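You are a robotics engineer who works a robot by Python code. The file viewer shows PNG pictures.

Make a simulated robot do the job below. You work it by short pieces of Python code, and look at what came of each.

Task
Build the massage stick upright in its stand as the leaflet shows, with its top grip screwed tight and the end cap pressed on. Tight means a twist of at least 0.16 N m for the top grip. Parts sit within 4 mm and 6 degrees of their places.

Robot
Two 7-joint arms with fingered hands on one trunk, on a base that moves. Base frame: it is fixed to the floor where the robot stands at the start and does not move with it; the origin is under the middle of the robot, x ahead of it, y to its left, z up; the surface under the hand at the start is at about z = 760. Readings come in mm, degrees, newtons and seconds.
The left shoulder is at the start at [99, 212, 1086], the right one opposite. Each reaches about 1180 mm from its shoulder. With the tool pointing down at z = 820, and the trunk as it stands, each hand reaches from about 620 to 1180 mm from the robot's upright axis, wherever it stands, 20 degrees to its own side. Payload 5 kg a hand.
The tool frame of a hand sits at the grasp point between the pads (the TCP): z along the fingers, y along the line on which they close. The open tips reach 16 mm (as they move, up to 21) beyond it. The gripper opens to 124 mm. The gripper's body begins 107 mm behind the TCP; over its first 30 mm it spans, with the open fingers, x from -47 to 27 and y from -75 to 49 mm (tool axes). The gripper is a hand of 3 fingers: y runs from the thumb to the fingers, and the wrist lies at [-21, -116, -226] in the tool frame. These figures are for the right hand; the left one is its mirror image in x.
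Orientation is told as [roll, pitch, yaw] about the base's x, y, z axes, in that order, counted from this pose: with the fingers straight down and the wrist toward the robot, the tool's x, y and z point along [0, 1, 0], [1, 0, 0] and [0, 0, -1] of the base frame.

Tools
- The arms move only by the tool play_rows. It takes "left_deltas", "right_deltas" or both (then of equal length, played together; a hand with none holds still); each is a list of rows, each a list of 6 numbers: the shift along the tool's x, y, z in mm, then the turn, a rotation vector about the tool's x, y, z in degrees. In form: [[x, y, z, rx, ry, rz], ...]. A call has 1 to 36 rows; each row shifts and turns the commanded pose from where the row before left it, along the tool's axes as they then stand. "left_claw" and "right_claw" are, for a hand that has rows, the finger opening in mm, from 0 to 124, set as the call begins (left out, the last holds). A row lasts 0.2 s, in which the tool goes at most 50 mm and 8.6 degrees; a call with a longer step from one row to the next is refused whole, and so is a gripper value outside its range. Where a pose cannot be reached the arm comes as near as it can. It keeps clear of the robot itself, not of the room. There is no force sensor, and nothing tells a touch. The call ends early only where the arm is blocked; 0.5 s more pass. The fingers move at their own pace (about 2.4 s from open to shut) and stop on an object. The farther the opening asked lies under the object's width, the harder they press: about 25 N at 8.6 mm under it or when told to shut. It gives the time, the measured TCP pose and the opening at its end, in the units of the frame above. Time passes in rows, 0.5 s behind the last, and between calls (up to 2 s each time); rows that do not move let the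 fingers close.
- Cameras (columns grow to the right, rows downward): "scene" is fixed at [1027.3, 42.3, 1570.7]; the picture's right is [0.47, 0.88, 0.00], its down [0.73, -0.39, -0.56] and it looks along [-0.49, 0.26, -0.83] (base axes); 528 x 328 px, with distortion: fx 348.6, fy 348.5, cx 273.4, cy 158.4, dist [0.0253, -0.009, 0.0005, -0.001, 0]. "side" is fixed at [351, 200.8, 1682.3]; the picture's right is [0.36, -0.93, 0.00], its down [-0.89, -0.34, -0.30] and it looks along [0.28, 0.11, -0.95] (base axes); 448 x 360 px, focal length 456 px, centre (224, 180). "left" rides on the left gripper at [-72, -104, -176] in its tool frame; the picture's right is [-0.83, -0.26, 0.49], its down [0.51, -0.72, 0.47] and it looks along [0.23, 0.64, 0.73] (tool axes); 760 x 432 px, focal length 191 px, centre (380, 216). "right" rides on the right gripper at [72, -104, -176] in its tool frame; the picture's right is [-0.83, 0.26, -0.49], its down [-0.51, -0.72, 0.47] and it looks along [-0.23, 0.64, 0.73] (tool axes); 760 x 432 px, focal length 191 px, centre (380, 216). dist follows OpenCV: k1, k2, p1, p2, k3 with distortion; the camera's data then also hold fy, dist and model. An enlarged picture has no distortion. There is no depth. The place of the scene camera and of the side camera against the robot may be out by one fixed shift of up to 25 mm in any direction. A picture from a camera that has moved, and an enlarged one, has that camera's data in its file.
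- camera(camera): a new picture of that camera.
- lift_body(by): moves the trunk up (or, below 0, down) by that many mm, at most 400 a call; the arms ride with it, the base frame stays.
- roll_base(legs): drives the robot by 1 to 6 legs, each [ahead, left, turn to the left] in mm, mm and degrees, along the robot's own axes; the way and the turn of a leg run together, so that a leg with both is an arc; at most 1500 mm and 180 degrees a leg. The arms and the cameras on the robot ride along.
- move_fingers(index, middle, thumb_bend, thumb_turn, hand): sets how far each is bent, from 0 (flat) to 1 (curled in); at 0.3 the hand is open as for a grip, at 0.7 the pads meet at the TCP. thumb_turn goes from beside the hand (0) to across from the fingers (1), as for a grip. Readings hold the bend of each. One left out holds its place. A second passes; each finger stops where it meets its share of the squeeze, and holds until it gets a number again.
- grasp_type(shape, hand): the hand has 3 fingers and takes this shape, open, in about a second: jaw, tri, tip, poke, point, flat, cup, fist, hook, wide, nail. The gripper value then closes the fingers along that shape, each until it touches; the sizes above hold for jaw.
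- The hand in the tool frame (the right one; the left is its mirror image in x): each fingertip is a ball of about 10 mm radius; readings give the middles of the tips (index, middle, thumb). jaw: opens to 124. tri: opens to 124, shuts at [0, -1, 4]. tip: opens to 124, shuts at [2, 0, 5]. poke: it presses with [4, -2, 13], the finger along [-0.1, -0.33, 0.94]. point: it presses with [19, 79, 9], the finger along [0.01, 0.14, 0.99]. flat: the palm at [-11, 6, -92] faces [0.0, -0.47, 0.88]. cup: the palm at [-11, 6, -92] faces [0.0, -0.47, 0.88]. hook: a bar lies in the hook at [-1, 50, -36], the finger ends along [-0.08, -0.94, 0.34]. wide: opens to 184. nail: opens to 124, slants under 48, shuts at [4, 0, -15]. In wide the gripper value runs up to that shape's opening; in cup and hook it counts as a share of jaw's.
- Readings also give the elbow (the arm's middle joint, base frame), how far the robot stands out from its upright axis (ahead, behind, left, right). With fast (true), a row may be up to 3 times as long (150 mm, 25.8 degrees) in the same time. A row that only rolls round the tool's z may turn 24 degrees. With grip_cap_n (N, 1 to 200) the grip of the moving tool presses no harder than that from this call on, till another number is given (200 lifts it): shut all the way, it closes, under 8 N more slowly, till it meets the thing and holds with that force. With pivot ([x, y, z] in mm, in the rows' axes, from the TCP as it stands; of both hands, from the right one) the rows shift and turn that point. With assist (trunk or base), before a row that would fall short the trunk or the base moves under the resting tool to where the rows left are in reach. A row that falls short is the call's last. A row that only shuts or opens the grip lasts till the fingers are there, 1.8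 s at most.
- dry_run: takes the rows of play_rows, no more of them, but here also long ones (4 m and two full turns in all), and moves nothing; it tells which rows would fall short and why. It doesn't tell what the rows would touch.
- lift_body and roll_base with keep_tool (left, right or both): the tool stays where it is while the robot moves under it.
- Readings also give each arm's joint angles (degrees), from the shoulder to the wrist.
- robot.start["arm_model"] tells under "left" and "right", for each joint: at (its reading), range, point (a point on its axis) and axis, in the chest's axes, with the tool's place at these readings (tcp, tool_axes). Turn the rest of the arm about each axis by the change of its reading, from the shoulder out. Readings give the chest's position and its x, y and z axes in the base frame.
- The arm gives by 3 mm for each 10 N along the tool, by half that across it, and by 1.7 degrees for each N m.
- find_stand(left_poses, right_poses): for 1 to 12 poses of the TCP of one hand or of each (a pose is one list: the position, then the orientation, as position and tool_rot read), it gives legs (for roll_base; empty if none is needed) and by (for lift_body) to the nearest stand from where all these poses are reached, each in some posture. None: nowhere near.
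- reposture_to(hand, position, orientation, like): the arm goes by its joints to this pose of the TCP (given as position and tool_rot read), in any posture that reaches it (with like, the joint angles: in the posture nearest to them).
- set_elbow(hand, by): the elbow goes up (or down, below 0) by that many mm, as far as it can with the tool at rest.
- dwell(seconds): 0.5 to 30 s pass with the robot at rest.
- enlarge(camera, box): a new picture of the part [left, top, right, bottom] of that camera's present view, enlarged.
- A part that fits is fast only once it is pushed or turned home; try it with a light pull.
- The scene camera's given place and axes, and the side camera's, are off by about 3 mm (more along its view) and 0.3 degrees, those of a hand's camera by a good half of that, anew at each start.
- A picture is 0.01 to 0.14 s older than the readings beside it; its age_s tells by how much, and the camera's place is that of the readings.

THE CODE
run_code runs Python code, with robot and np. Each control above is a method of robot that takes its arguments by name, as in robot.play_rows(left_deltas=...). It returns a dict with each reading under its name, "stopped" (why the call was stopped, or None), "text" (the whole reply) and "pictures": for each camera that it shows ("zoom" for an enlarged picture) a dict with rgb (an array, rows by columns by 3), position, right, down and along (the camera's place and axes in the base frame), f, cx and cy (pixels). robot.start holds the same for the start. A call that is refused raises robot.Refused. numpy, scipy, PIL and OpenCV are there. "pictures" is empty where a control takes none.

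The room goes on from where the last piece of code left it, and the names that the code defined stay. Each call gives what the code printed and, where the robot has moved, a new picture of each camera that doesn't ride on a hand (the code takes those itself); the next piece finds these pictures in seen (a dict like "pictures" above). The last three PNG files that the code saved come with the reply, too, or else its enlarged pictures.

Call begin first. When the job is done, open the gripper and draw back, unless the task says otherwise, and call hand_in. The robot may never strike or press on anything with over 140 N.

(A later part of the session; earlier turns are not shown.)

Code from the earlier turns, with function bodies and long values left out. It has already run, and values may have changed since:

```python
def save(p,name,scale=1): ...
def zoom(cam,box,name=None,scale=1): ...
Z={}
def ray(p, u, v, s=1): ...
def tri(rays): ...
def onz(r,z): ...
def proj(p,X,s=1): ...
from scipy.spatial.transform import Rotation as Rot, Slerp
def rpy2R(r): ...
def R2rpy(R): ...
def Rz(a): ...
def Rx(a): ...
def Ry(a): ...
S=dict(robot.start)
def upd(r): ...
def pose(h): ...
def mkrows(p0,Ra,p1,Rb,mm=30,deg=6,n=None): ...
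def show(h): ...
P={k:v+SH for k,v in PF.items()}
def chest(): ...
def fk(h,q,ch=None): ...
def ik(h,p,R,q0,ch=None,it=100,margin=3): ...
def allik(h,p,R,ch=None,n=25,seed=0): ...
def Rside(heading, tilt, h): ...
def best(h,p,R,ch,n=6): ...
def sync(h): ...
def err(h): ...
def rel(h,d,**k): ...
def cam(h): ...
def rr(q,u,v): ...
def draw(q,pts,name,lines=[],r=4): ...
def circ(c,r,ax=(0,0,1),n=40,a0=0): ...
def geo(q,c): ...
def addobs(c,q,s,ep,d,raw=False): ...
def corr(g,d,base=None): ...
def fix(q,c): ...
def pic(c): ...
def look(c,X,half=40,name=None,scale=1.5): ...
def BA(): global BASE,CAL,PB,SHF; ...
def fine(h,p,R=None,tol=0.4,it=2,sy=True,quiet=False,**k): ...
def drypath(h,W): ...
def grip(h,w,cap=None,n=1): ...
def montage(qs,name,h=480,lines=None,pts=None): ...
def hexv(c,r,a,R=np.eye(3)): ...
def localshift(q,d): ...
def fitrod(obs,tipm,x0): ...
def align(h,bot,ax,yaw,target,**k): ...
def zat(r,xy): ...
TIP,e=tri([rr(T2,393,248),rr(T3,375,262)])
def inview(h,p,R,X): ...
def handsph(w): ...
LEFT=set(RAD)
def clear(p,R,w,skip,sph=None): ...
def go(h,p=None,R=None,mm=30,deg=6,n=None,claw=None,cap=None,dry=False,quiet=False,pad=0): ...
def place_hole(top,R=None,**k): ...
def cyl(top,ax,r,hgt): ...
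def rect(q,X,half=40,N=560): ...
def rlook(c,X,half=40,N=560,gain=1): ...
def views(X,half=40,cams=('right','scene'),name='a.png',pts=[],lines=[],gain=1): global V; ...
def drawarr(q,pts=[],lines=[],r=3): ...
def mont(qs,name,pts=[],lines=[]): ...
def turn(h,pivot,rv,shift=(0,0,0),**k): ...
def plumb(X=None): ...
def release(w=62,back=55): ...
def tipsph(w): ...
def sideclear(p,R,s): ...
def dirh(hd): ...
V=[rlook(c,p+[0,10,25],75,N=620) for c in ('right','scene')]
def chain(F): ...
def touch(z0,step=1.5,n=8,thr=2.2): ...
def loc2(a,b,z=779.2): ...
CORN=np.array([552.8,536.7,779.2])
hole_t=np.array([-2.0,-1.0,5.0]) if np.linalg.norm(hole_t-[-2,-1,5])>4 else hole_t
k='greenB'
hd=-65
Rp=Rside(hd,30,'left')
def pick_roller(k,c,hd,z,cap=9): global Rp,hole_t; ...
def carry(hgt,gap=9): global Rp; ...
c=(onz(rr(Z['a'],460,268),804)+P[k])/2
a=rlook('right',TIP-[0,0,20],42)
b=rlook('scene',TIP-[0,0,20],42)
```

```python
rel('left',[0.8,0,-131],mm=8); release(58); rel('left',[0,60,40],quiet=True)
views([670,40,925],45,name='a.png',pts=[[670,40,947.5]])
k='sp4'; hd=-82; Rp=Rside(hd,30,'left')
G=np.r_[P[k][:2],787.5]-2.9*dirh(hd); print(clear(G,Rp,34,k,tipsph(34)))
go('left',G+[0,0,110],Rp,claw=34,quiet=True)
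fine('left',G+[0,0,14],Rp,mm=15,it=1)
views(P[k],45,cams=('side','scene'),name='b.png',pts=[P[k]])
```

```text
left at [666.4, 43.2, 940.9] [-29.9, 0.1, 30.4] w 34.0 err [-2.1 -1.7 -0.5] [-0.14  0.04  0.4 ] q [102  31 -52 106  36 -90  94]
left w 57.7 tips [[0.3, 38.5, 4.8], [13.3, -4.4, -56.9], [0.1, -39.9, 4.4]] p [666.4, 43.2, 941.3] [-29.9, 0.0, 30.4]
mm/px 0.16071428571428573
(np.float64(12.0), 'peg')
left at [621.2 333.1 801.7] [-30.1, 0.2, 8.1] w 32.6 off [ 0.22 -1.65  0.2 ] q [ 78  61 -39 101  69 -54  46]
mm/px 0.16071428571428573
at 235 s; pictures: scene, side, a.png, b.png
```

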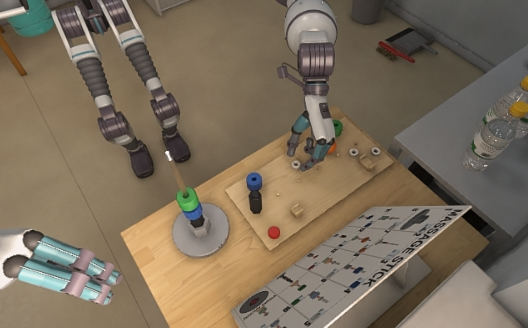

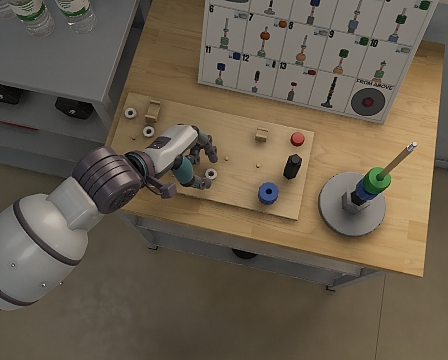

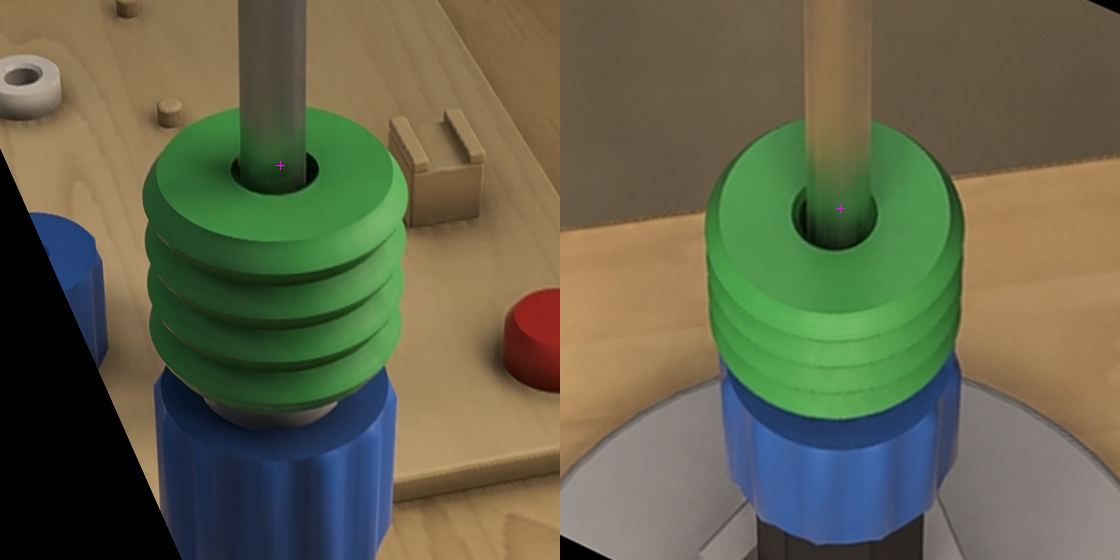

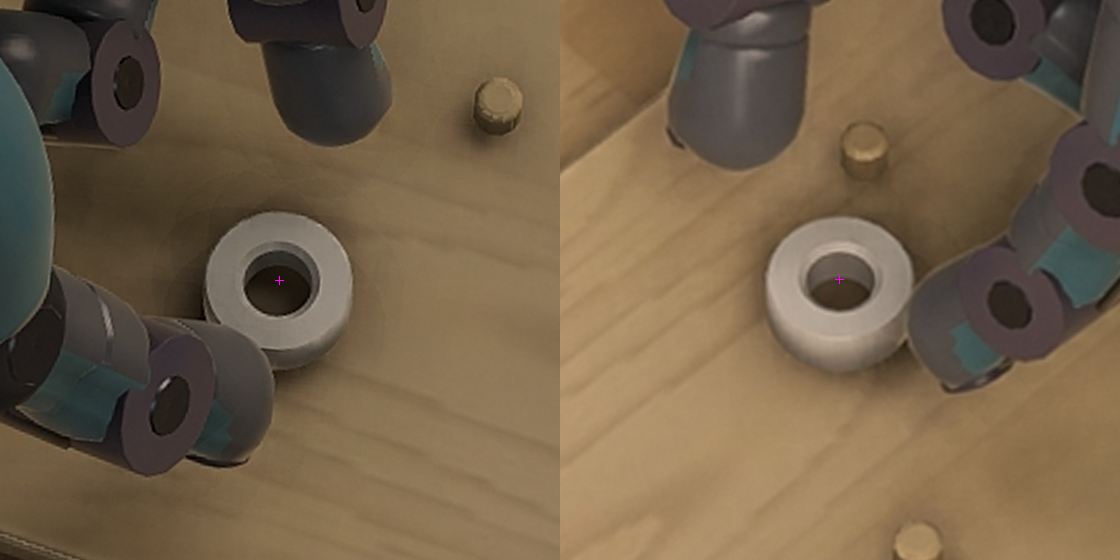

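```python
fine('left',G,Rp,mm=4,it=1)
grip('left',16,cap=3,n=3)
sync('left'); d=-42*dirh(8); rel('left',d,mm=4)
E=P[k]+d
views(E,40,cams=('side','scene'),name='a.png',pts=[E],lines=[[P['tray2'],P['tray4']]])
```

```text
left at [622.7 333.9 787. ] [-30.2, -0.1, 7.8] w 32.6 off [ 1.72 -0.85 -0.5 ] q [ 77  61 -39 100  68 -53  46]
left w 18.9 tips [[-1.5, 17.2, 4.6], [12.8, -3.6, -63.2], [0.2, -17.7, 3.2]] p [622.7, 334.0, 787.5] [-30.2, -0.1, 7.9]
left at [579.9, 330.2, 789.0] [-30.2, -0.2, 7.9] w 18.9 err [-1.21  2.05  1.5 ] [ 0.01 -0.1  -0.  ] q [ 74  66 -39 107  68 -50  51]
mm/px 0.14285714285714285
at 240 s; pictures: scene, side, a.png
```

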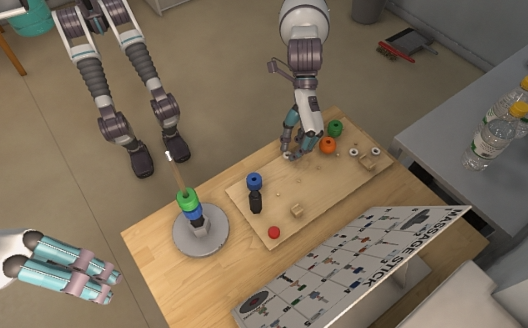

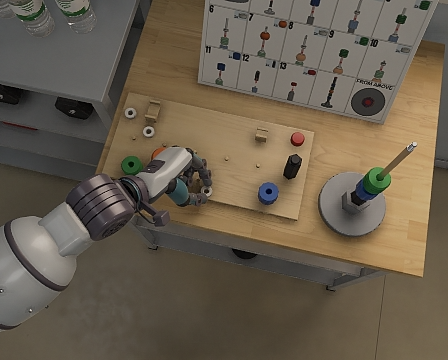

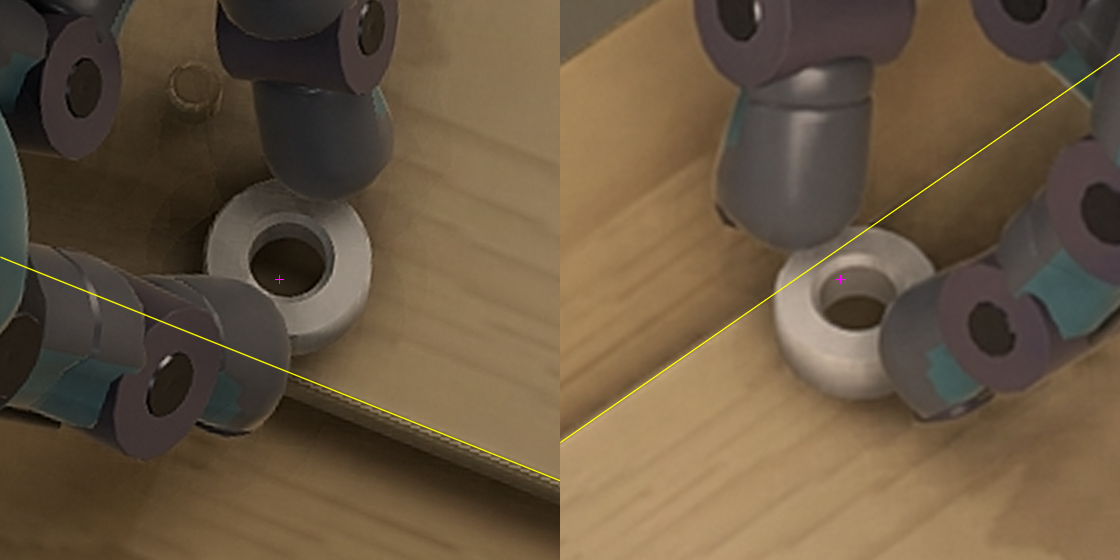

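```python
rel('left',-3*dirh(8),mm=3,quiet=True); grip('left',31,n=2)
views(E,40,cams=('side','scene'),name='b.png',pts=[E])
Re=Rot.from_rotvec(-7*dirh(98),degrees=True).as_matrix()@Rp
```

```text
left w 33.4 tips [[-1.4, 24.6, 4.8], [11.6, -4.2, -57.6], [-0.1, -26.2, 3.1]] p [577.3, 329.8, 788.2] [-30.2, -0.1, 7.9]
mm/px 0.14285714285714285
at 243 s; pictures: scene, side, b.png
```

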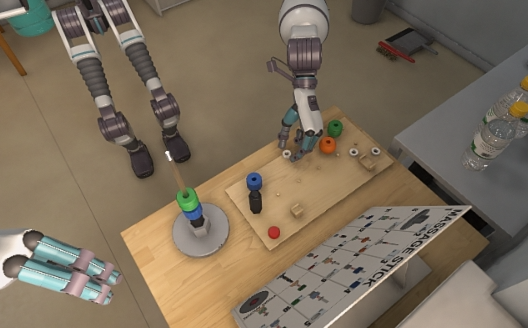

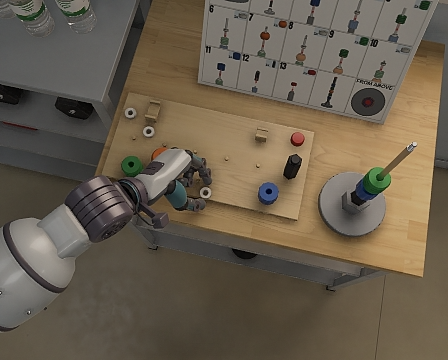

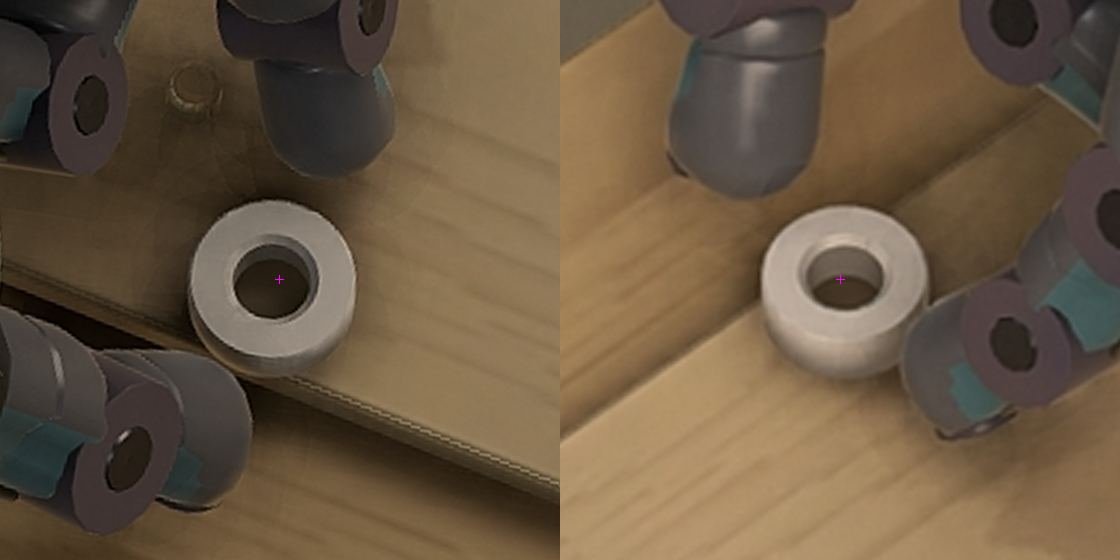

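```python
c=loc2((275,279),(845,273))
Re=Rot.from_rotvec(-5*dirh(98),degrees=True).as_matrix()@Rp
G=np.r_[c[:2],782.5]-3.0*dirh(hd)
fine('left',G+[0,0,3],Re,mm=3,deg=2,it=1); sync('left'); rel('left',[0,0,782.5-S['left_position'][2]],mm=2)
a=rlook('right',c,30); a2=rlook('left',c,30)
grip('left',0,cap=6,n=4)
b=rlook('right',c,30)
sync('left'); rel('left',[0,0,10],mm=3); print(S['left_fingertips'])
d=rlook('right',c,30); mont([a,b,d],'a.png',[c]); mont([a2,rlook('left',c+[0,0,10],30)],'b.png')
```

```text
[array([579.58, 326.74, 779.2 ]), array([579.09, 327.32, 779.2 ])]
left at [579.7 330.8 785.2] [-30.0, -5.2, 8.4] w 33.4 off [ 0.78  0.8  -0.3 ] q [ 71  68 -38 110  62 -45  53]
left at [578.5, 330.5, 783.0] [-29.9, -5.3, 8.4] w 34.2 err [-1.2 -0.3  0.5] [ 0.11 -0.08  0.01] q [ 70  68 -38 110  62 -44  54]
left w 15.8 tips [[-3.1, 18.2, 6.1], [12.5, -3.5, -69.1], [0.5, -20.1, 3.5]] p [578.6, 331.7, 784.3] [-30.1, -5.6, 8.4]
left at [579.1, 331.6, 792.9] [-29.9, -5.3, 8.4] w 12.9 err [ 0.5 -0.1 -1.4] [0.15 0.33 0.02] q [ 71  68 -38 110  62 -45  53]
[[-3.6, 11.8, 5.0], [13.0, -4.0, -64.7], [-0.6, -17.1, 3.3]]
at 248 s; pictures: scene, side, a.png, b.png
```

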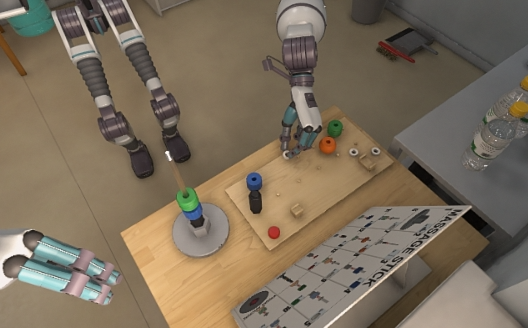

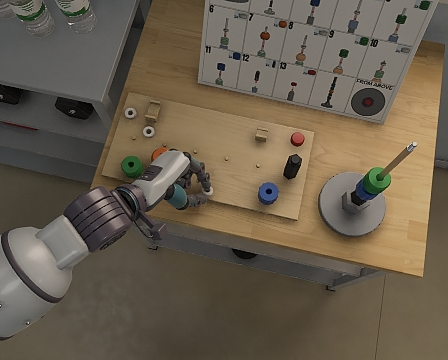

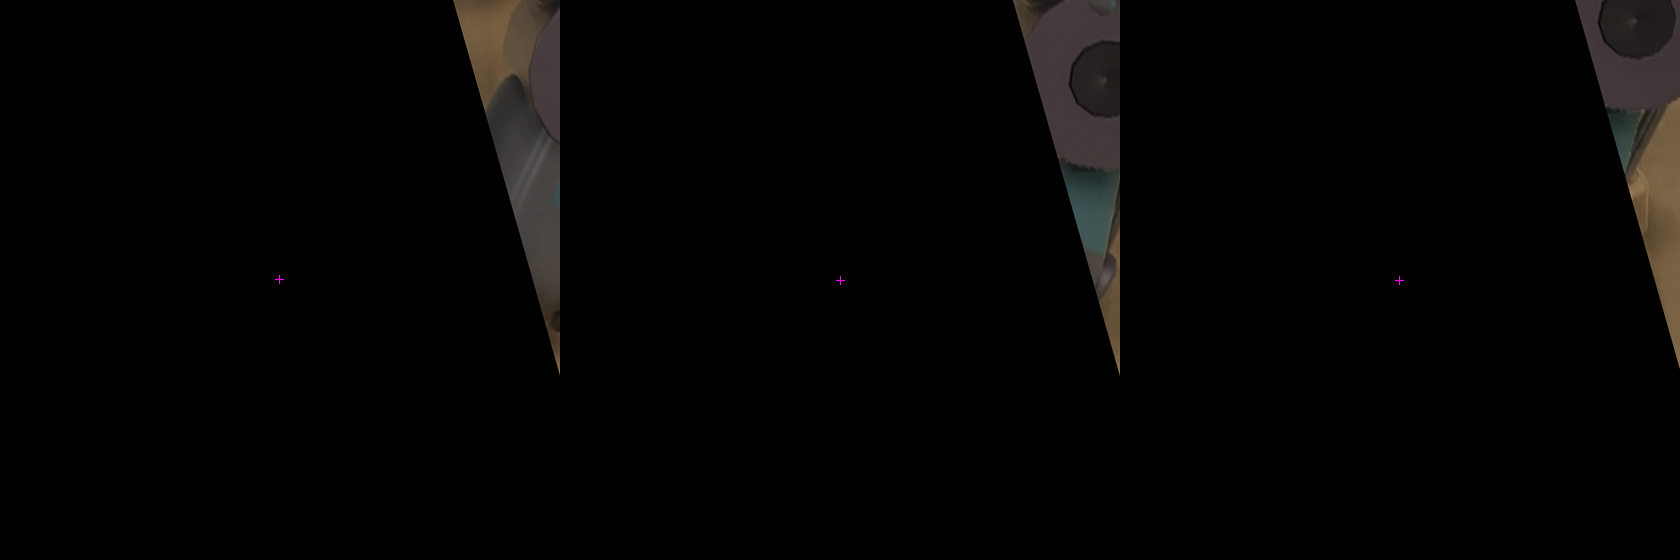

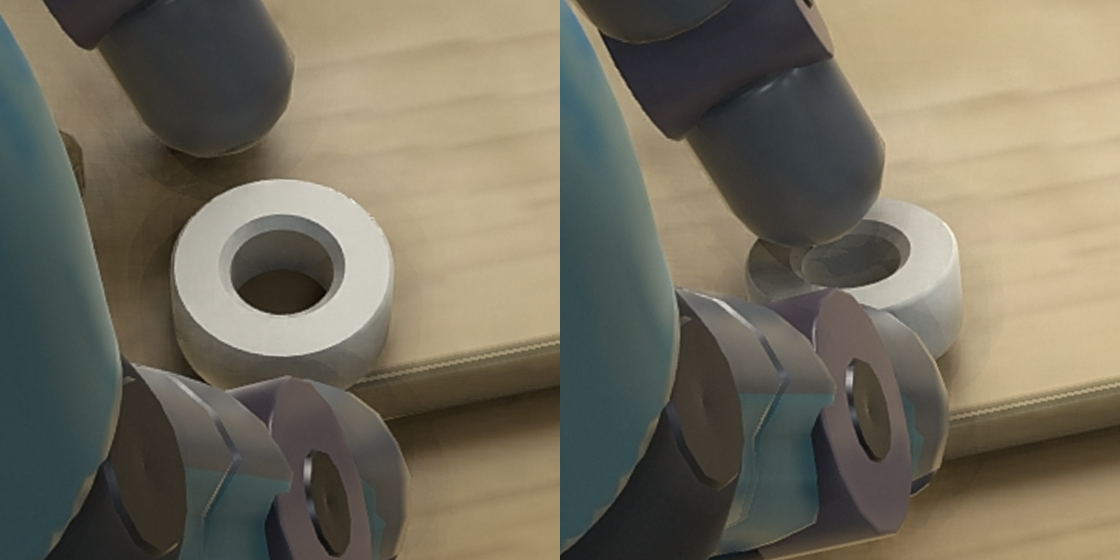

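```python
a=rlook('scene',c,30); print(S['left_fingertips'])
grip('left',34,n=3); 
b=rlook('scene',c,30); mont([a,b],'a.png',[c])
views(c,40,cams=('side','scene'),name='b.png',pts=[c])
```

```text
[[-3.6, 11.8, 5.0], [13.0, -4.0, -64.7], [-0.6, -17.1, 3.3]]
left w 30.6 tips [[-0.4, 25.8, 4.2], [12.8, -3.1, -56.4], [0.4, -28.5, 4.5]] p [579.1, 331.7, 793.0] [-29.9, -5.3, 8.4]
mm/px 0.14285714285714285
at 250 s; pictures: scene, side, a.png, b.png
```

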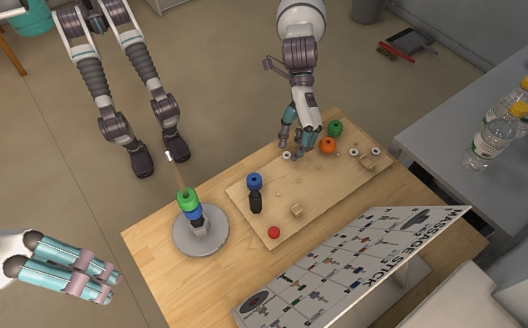

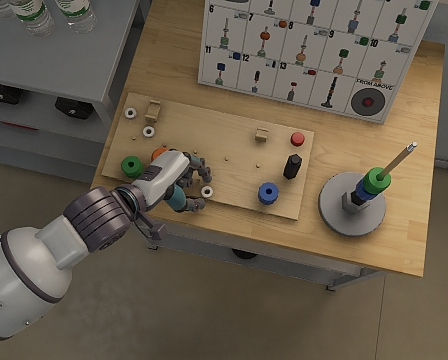

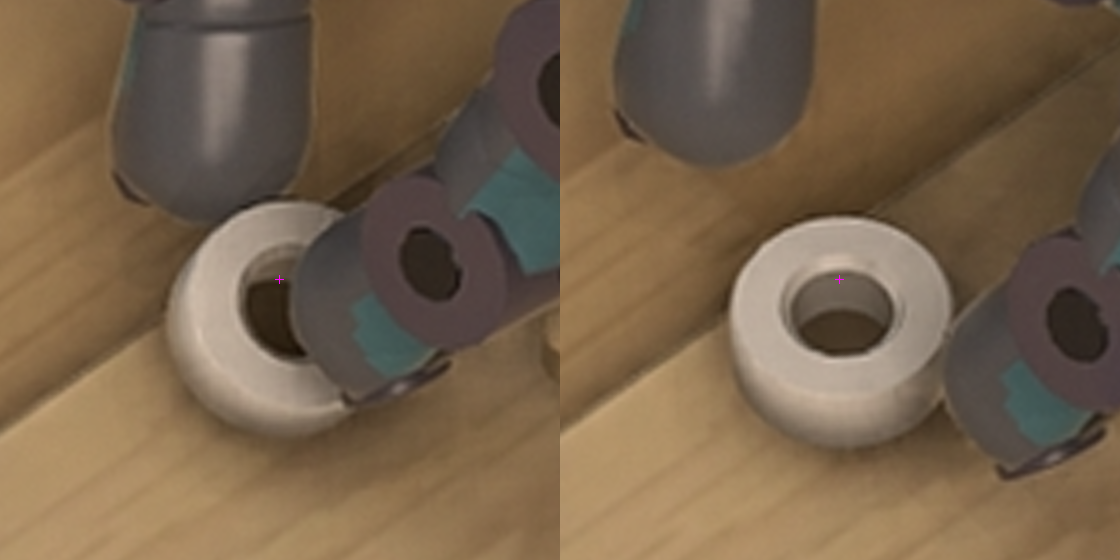

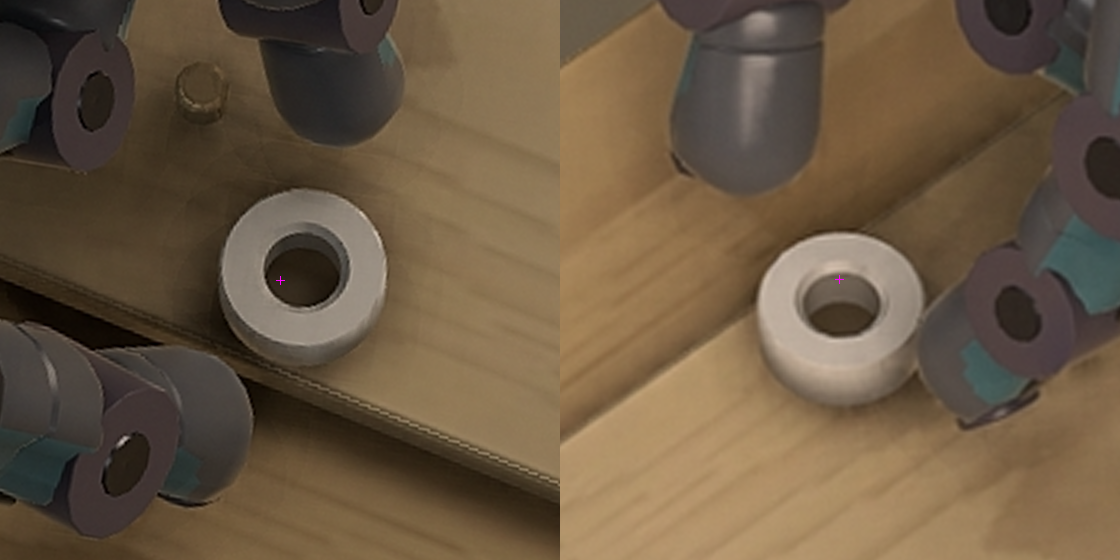

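```python
P['sp4']=loc2((306,263),(841,298))
sync('left'); rel('left',[0,0,110],quiet=True)
k='sp3'; hd=-86; Rp=Rside(hd,30,'left')
G=np.r_[P[k][:2],787.5]-2.9*dirh(hd); print(clear(G,Rp,34,k,tipsph(34)),sideclear(G,Rp,tipsph(34)))
go('left',G+[0,0,110],Rp,claw=34,quiet=True)
fine('left',G+[0,0,14],Rp,mm=15,it=1)
fine('left',G,Rp,mm=4,it=1)
grip('left',16,cap=3,n=3)
d=CORN-P[k]; d[2]=0
sync('left'); rel('left',d*0.35,mm=4)
views(P[k]+d*0.35,40,cams=('side','scene'),name='a.png',pts=[P[k]+d*0.35])
```

```text
[array([583.41, 325.13, 779.2 ]), array([582.05, 325.49, 779.2 ])]
(np.float64(21.2), 'cradle') 18.7
left at [686.5 550.2 801. ] [-30.0, -0.3, 4.2] w 30.7 off [-0.1  -0.19 -0.5 ] q [ 86  58 -34  66  90 -61   5]
left at [685.  550.9 787. ] [-30.1, 0.5, 3.9] w 30.7 off [-1.6   0.51 -0.5 ] q [ 86  57 -34  65  90 -61   4]
left w 16.7 tips [[-2.7, 16.2, 4.9], [11.7, -4.4, -62.0], [-0.1, -17.8, 1.8]] p [685.4, 551.2, 789.5] [-30.1, 0.5, 3.9]
left at [637.8, 547.7, 787.8] [-29.9, 0.3, 4.0] w 14.4 err [-0.7   0.28 -1.7 ] [ 0.21 -0.19  0.1 ] q [ 78  64 -32  75  93 -58   8]
mm/px 0.14285714285714285
at 262 s; pictures: scene, side, a.png
```

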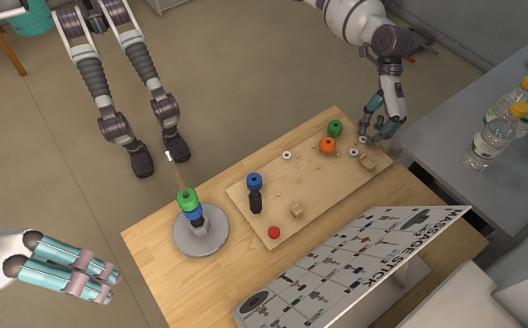

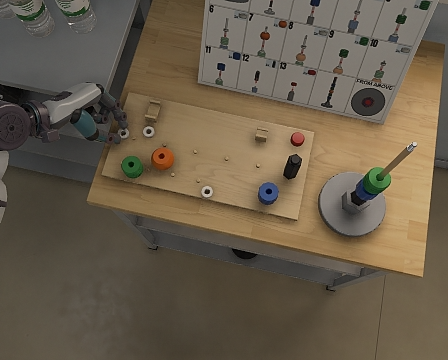

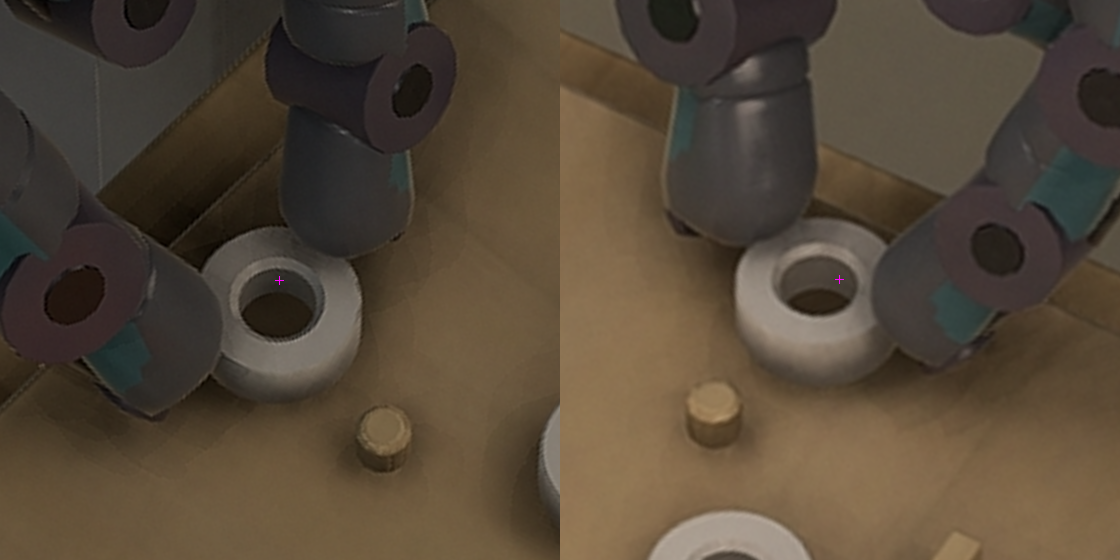

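```python
c=loc2((277,297),(817,281)); d=CORN-c; d[2]=0
rel('left',d*0.75+[0,0.7,-1],mm=4)
views(c+d*0.75,40,cams=('side','scene'),name='a.png',pts=[c+d*0.75,CORN])
```

```text
[array([637.87, 541.88, 779.2 ]), array([637.44, 541.54, 779.2 ])]
left at [574.3, 544.5, 787.1] [-29.9, 0.2, 4.0] w 14.0 err [-0.56  0.14 -1.4 ] [ 0.22 -0.29  0.1 ] q [ 67  73 -29  86  98 -52  10]
mm/px 0.14285714285714285
at 265 s; pictures: scene, side, a.png
```

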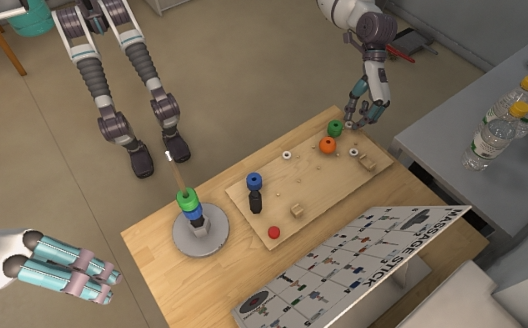

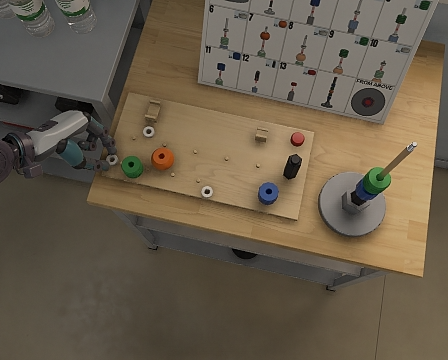

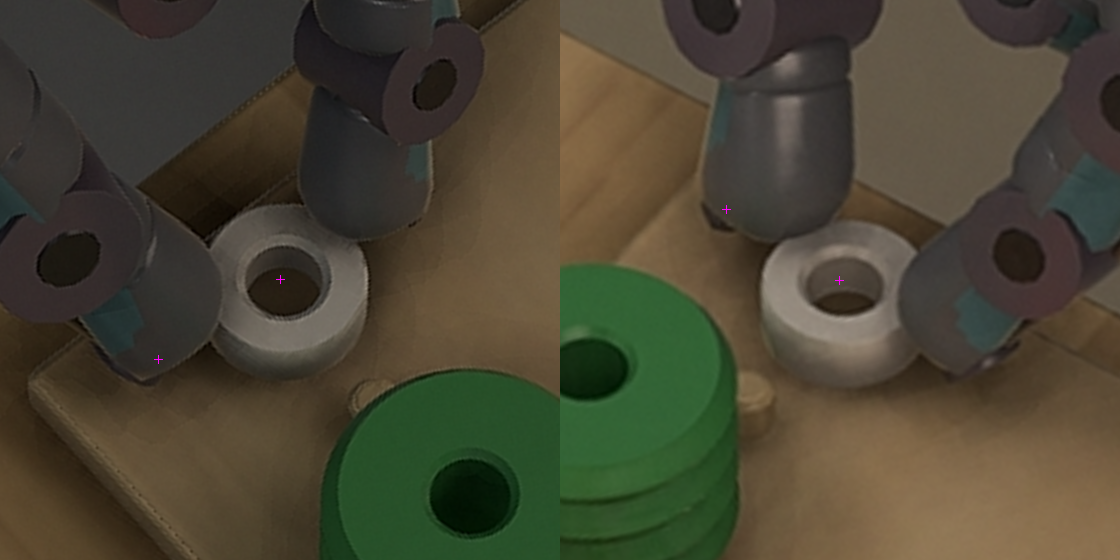

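```python
CORN=np.array([551.6,537.6,779.2])
def to_corner(c):
    global Rp,hd
    d=CORN-c; d[2]=0
    rel('left',d,mm=4)
    grip('left',34,n=2); sync('left'); rel('left',[0,0,25],mm=10,quiet=True)
    hd=-37; Rp=Rside(hd,30,'left')
    go('left',np.r_[CORN[:2],812]-2.5*dirh(hd),Rp,mm=10,quiet=True)
    fine('left',np.r_[CORN[:2],797]-2.7*dirh(hd),Rp,mm=8,it=1)
    views(CORN,35,cams=('left','scene'),name='a.png',pts=[CORN])
to_corner(loc2((284,277),(843,283)))
```

```text
[array([574.75, 538.05, 779.2 ]), array([574.71, 537.83, 779.2 ])]
left at [551.0, 543.7, 787.3] [-29.9, 0.3, 4.0] w 14.0 err [-0.73 -0.32 -1.2 ] [ 0.21 -0.19  0.1 ] q [ 63  76 -28  89 101 -48  11]
left w 37.3 tips [[-1.4, 29.5, 4.9], [11.9, -4.2, -56.9], [-0.2, -28.4, 4.1]] p [551.3, 544.0, 785.7] [-29.9, 0.3, 4.0]
left at [548.9 540.4 797.8] [-29.6, 0.1, 53.2] w 34.1 off [-0.54  1.18  0.8 ] q [ 60  82 -31 112  43 -57 102]
mm/px 0.125
at 275 s; pictures: scene, side, a.png
```

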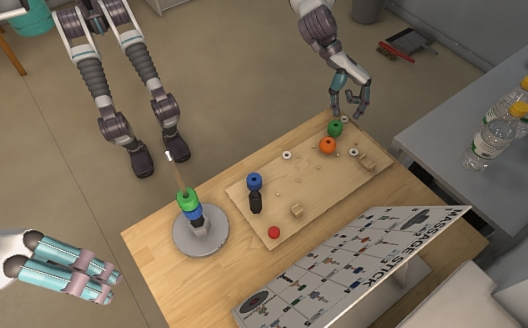

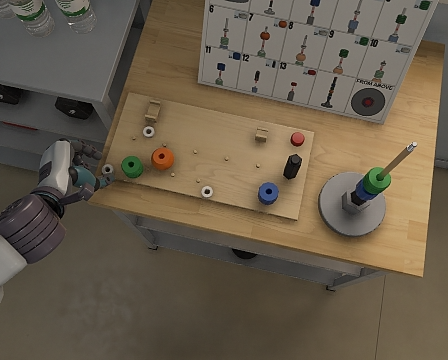

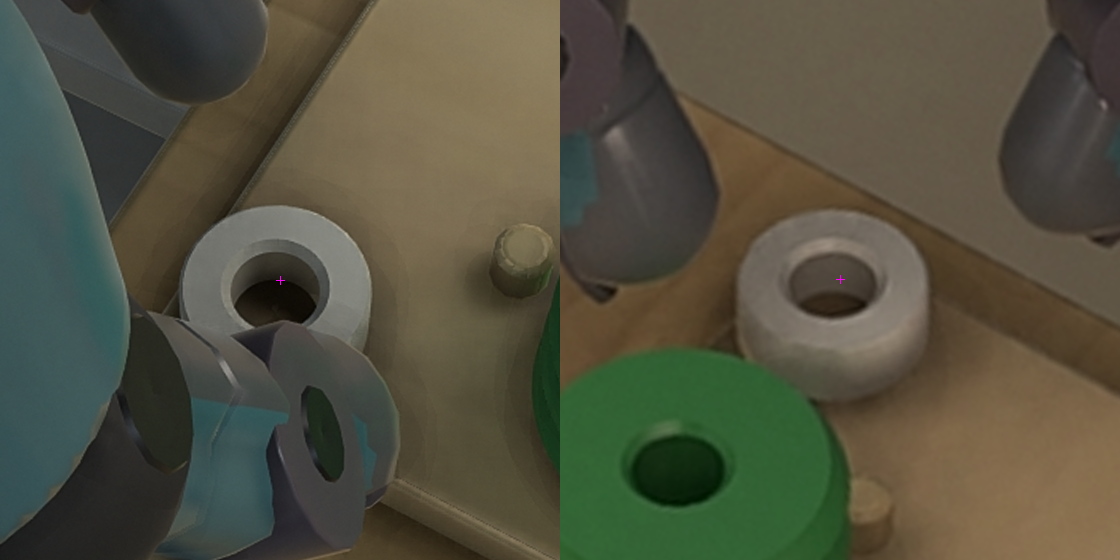

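```python
def pick_corner(c):
    G=np.r_[c[:2],781.5]-2.9*dirh(hd)
    fine('left',G,Rp,mm=5,it=1)
    a=rlook('scene',c,30)
    grip('left',0,cap=6,n=4)
    sync('left'); rel('left',[0,0,10],mm=3); print(S['left_fingertips'])
    global V
    V=[rlook('left',c+[0,0,9],30),rlook('scene',c+[0,0,9],30)]; mont(V+[a],'a.png')
c=loc2((276,289),(833,279)); pick_corner(c)
```

```text
[array([550.3 , 537.22, 779.2 ]), array([550.86, 537.11, 779.2 ])]
left at [547.1 538.9 780.7] [-30.0, 0.1, 52.6] w 34.1 off [-1.16 -0.01 -0.8 ] q [ 59  82 -31 111  41 -55 103]
left w 19.8 tips [[-2.0, 20.7, 5.7], [12.0, -4.9, -63.6], [-0.4, -18.0, 3.1]] p [546.4, 537.1, 781.7] [-30.0, 0.1, 52.6]
left at [545.9, 538.9, 791.4] [-29.8, -0.5, 52.8] w 19.8 err [-0.5  1.8 -0.3] [ 0.6 -0.2  0.2] q [ 59  82 -31 112  42 -56 102]
[[-2.0, 20.7, 5.7], [11.8, -2.7, -70.3], [-0.4, -18.0, 3.1]]
at 279 s; pictures: scene, side, a.png
```

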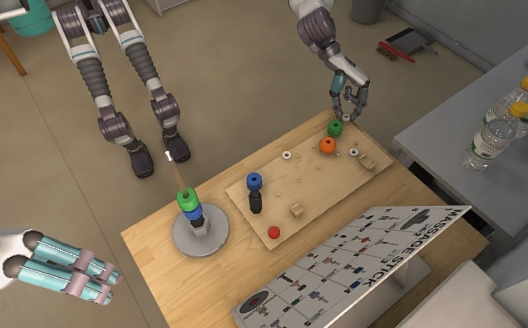

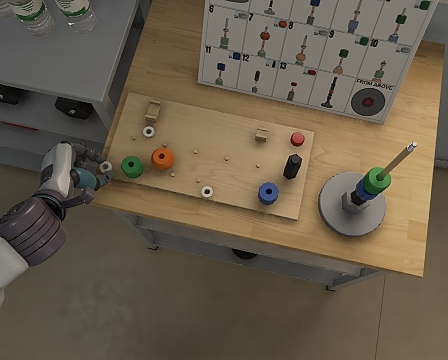

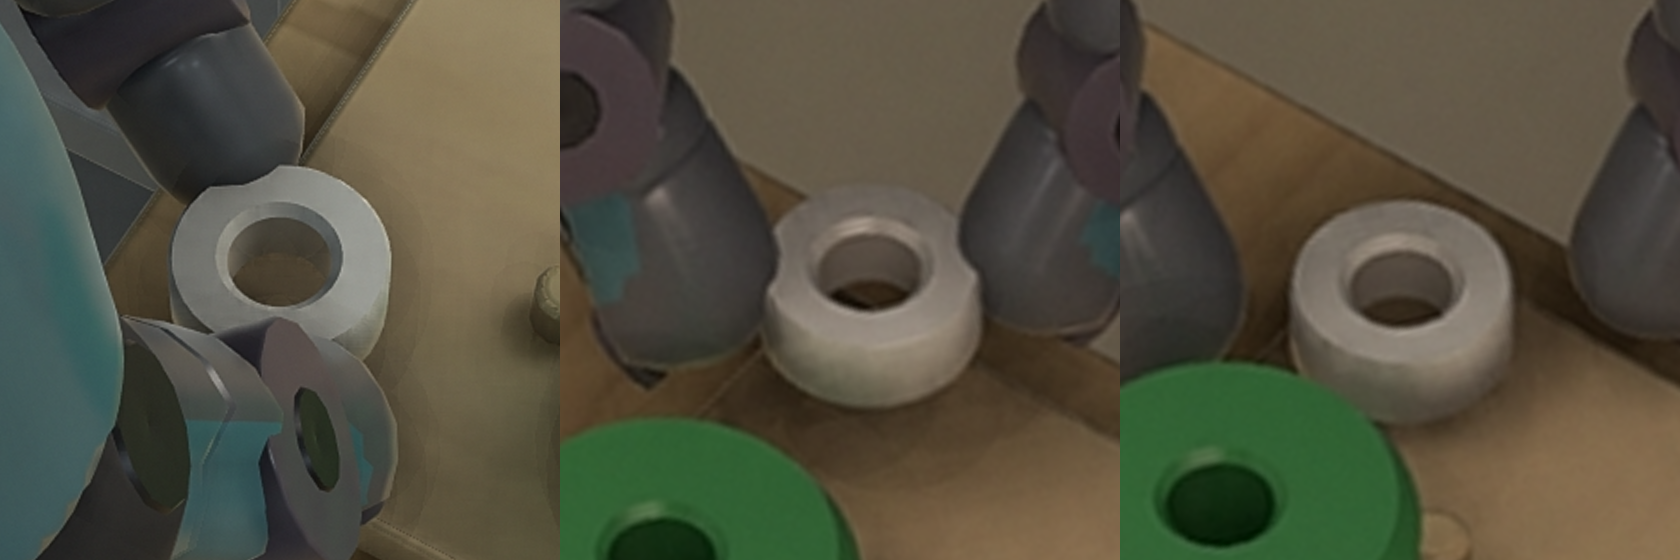

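```python
def carry_sp(uv1,uv2):
    global hole_t,Rp
    p,R=pose('left'); Xs,e=tri([rr(V[0],*uv1),rr(V[1],uv2[0]-560,uv2[1])]); hole_t=R.T@(Xs-p); print(Xs,e,hole_t)
    sync('left'); rel('left',[0,0,50],mm=12,quiet=True)
    Rp=Rside(-60,30,'left')
    go('left',[640,420,930],Rp,mm=25,quiet=True); go('left',[660,200,1125],Rp,mm=30,quiet=True)
    place_hole(TIP+[0,0,10+8],mm=25,it=1)
    views(TIP+[0,0,5],35,pts=[TIP],lines=plumb())
carry_sp((278,256),(871,260)); LEFT.discard('sp3')
```

```text
[552.23 539.31 790.19] [0.83, 0.83] [-3.54  4.14  3.46]
left at [ 664.1   40.8 1117.2] [-29.8, 0.1, 29.9] w 19.9 off [-0.17 -0.96  1.07] q [ 115   26  -46  100   44 -101   89]
mm/px 0.125
at 288 s; pictures: scene, side, a.png
```

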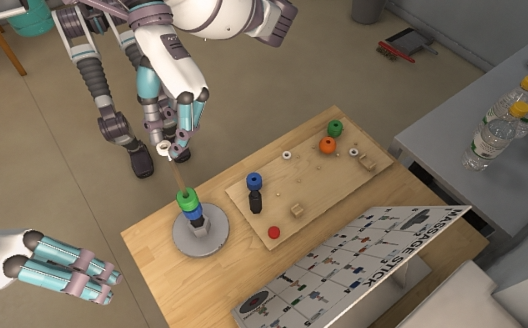

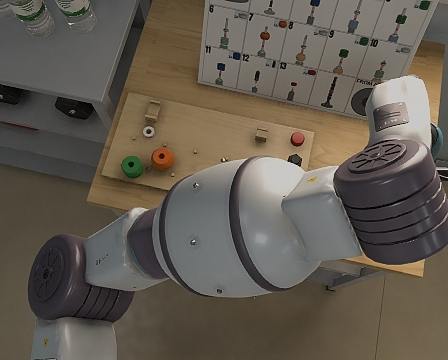

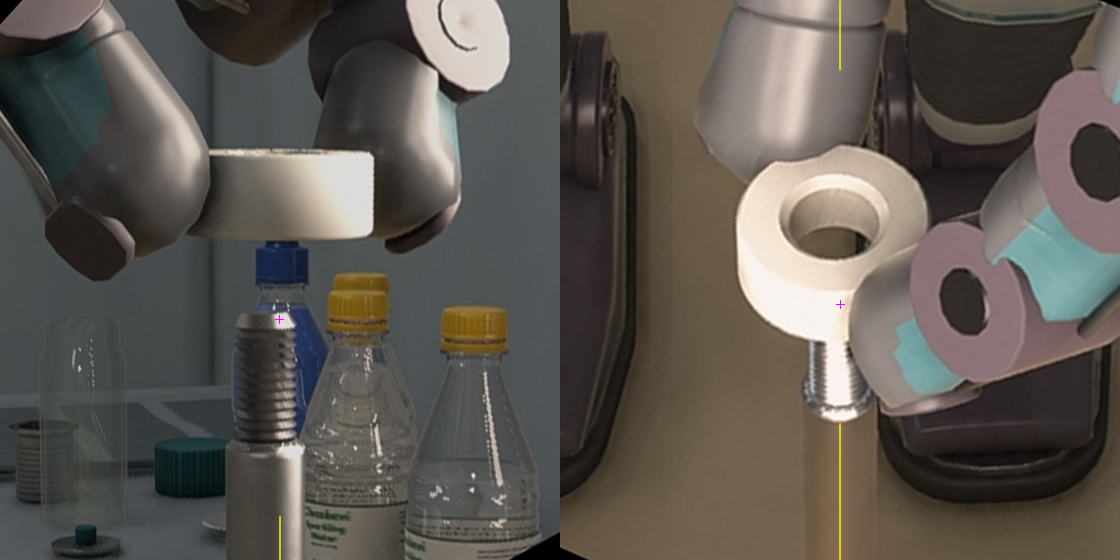

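```python
sync('left'); rel('left',[-1.1,1.0,-6],mm=3,quiet=True); rel('left',[0,0,-11],mm=2.5)
views(TIP,30,pts=[TIP])
```

```text
left at [665.0, 41.2, 1101.9] [-30.0, 0.0, 30.0] w 19.9 err [ 2.  -0.6  1.7] [-0.12 -0.19  0.1 ] q [ 114   27  -47  101   43 -100   90]
mm/px 0.10714285714285714
at 290 s; pictures: scene, side, a.png
```

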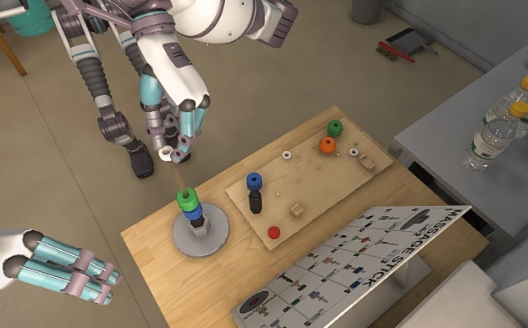

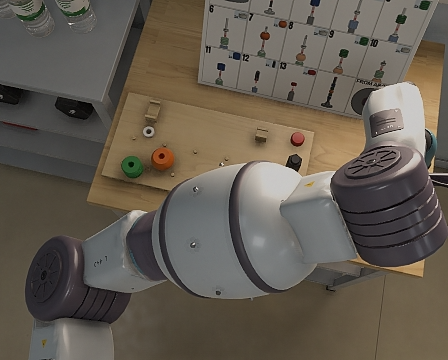

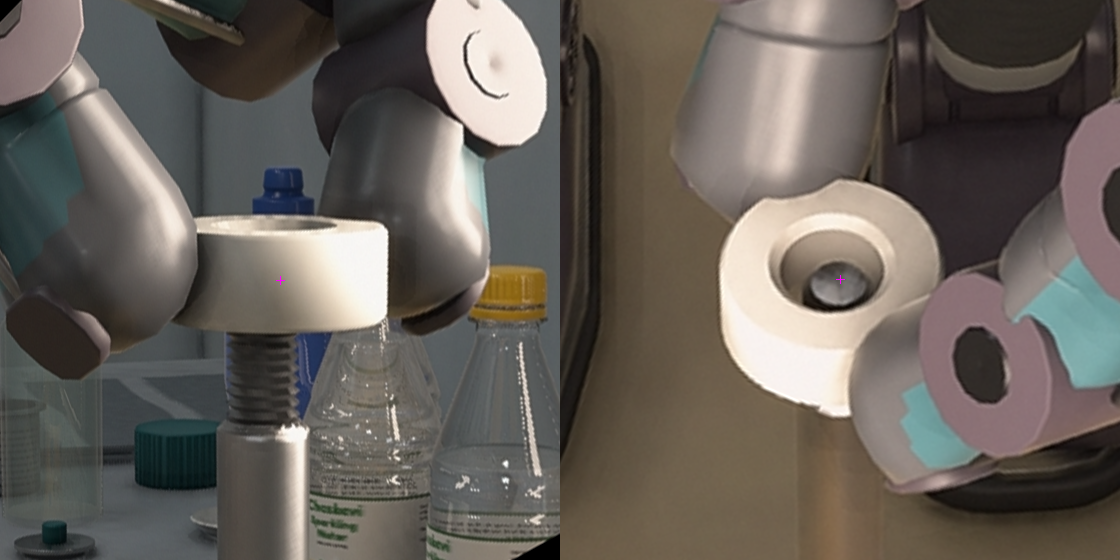

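```python
rel('left',[-1.0,0.6,-5],mm=3,quiet=True); rel('left',[0,0,-22],mm=2.5)
views(TIP-[0,0,15],30,pts=[TIP])
```

```text
left at [663.3, 42.3, 1072.9] [-30.0, 0.0, 30.0] w 19.9 err [ 1.3 -0.1 -0.3] [-0.12 -0.19  0.1 ] q [111  28 -48 102  42 -99  90]
mm/px 0.10714285714285714
at 293 s; pictures: scene, side, a.png
```

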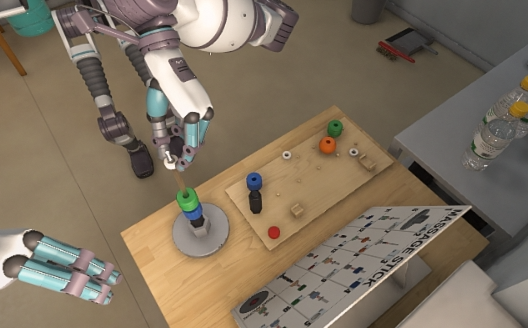

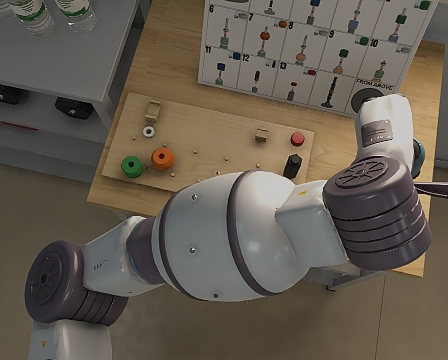

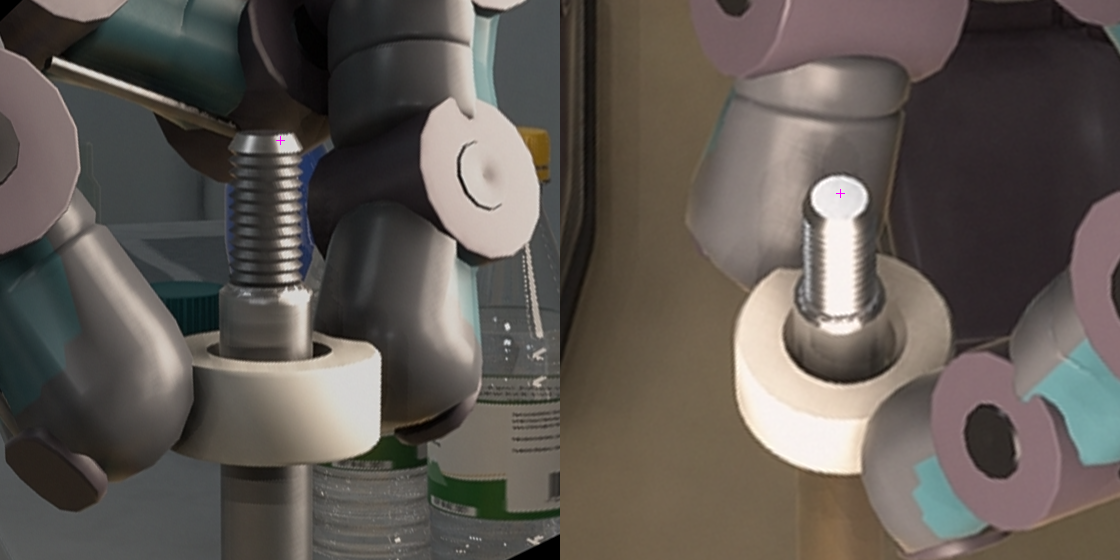

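```python
rel('left',[-0.3,0,-114],mm=8); release(44); rel('left',[0,60,40],quiet=True)
views([670,40,945],35,name='a.png',pts=[[670,40,956.5]])
k='orange'
print([(hd,)+clear(np.r_[P[k][:2],790.5]-3*dirh(hd),Rside(hd,30,'left'),58,k,tipsph(58)) for hd in range(-110,-10,8)])
```

```text
left at [664.4, 40.9, 960.3] [-30.0, 0.0, 30.0] w 19.9 err [ 2.7 -1.5  1.1] [-0.12 -0.19  0.1 ] q [102  31 -51 106  36 -92  93]
left w 43.4 tips [[0.2, 32.2, 5.6], [13.3, -4.3, -56.5], [0.3, -32.7, 4.3]] p [664.3, 40.6, 960.8] [-30.0, 0.1, 29.9]
mm/px 0.125
[(-110, np.float64(-7.5), 'greenA'), (-102, np.float64(-2.0), 'greenA'), (-94, np.float64(4.5), 'greenA'), (-86, np.float64(3.6), 'peg'), (-78, np.float64(1.7), 'peg'), (-70, np.float64(1.5), 'peg'), (-62, np.float64(1.6), 'peg'), (-54, np.float64(3.3), 'peg'), (-46, np.float64(2.6), 'peg'), (-38, np.float64(1.5), 'peg'), (-30, np.float64(1.5), 'peg'), (-22, np.float64(2.2), 'greenA'), (-14, np.float64(3.4), 'greenA')]
at 301 s; pictures: scene, side, a.png
```

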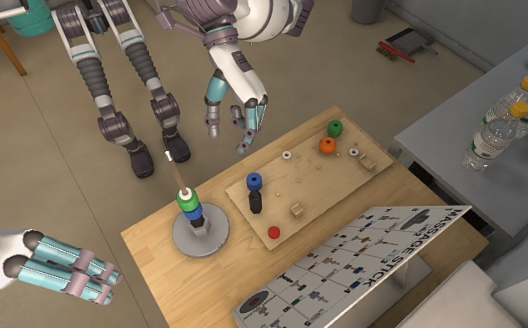

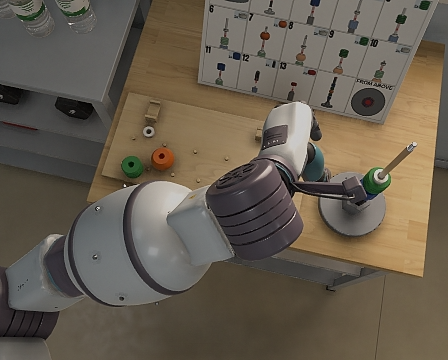

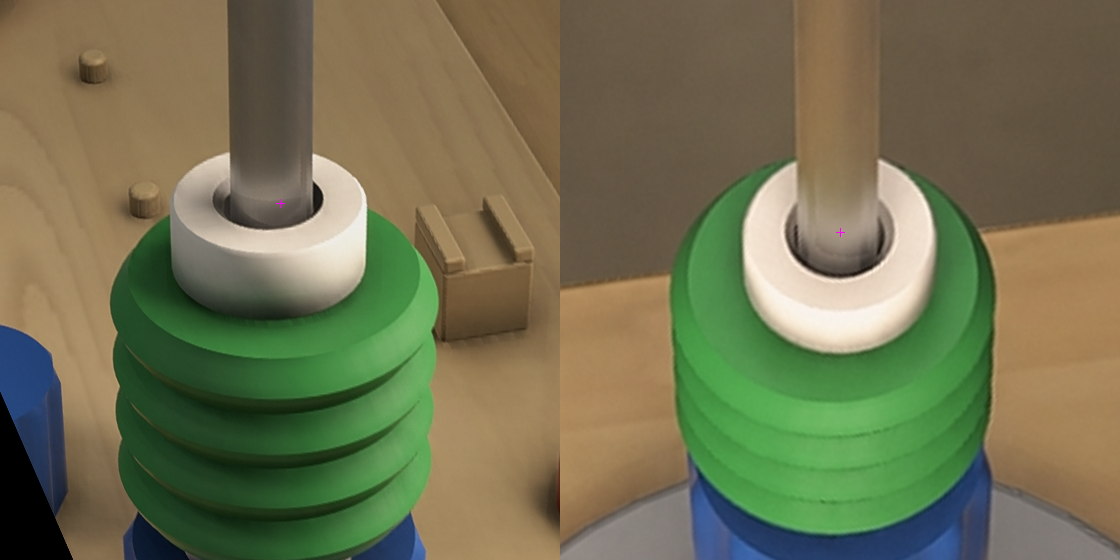

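```python
hd=-90; Rp=Rside(hd,30,'left'); G=np.r_[P[k][:2],791]-3.0*dirh(hd)
go('left',G+[0,0,150],Rp,claw=57,quiet=True)
fine('left',G+[0,0,32],Rp,mm=20,it=1)
views(P[k],45,cams=('left','scene'),pts=[P[k]])
```

```text
left at [612.  439.  823.5] [-29.9, -0.2, -0.1] w 54.9 off [-0.79 -0.41  0.5 ] q [ 75  64 -30  91  87 -58  20]
mm/px 0.16071428571428573
at 306 s; pictures: scene, side, a.png
```

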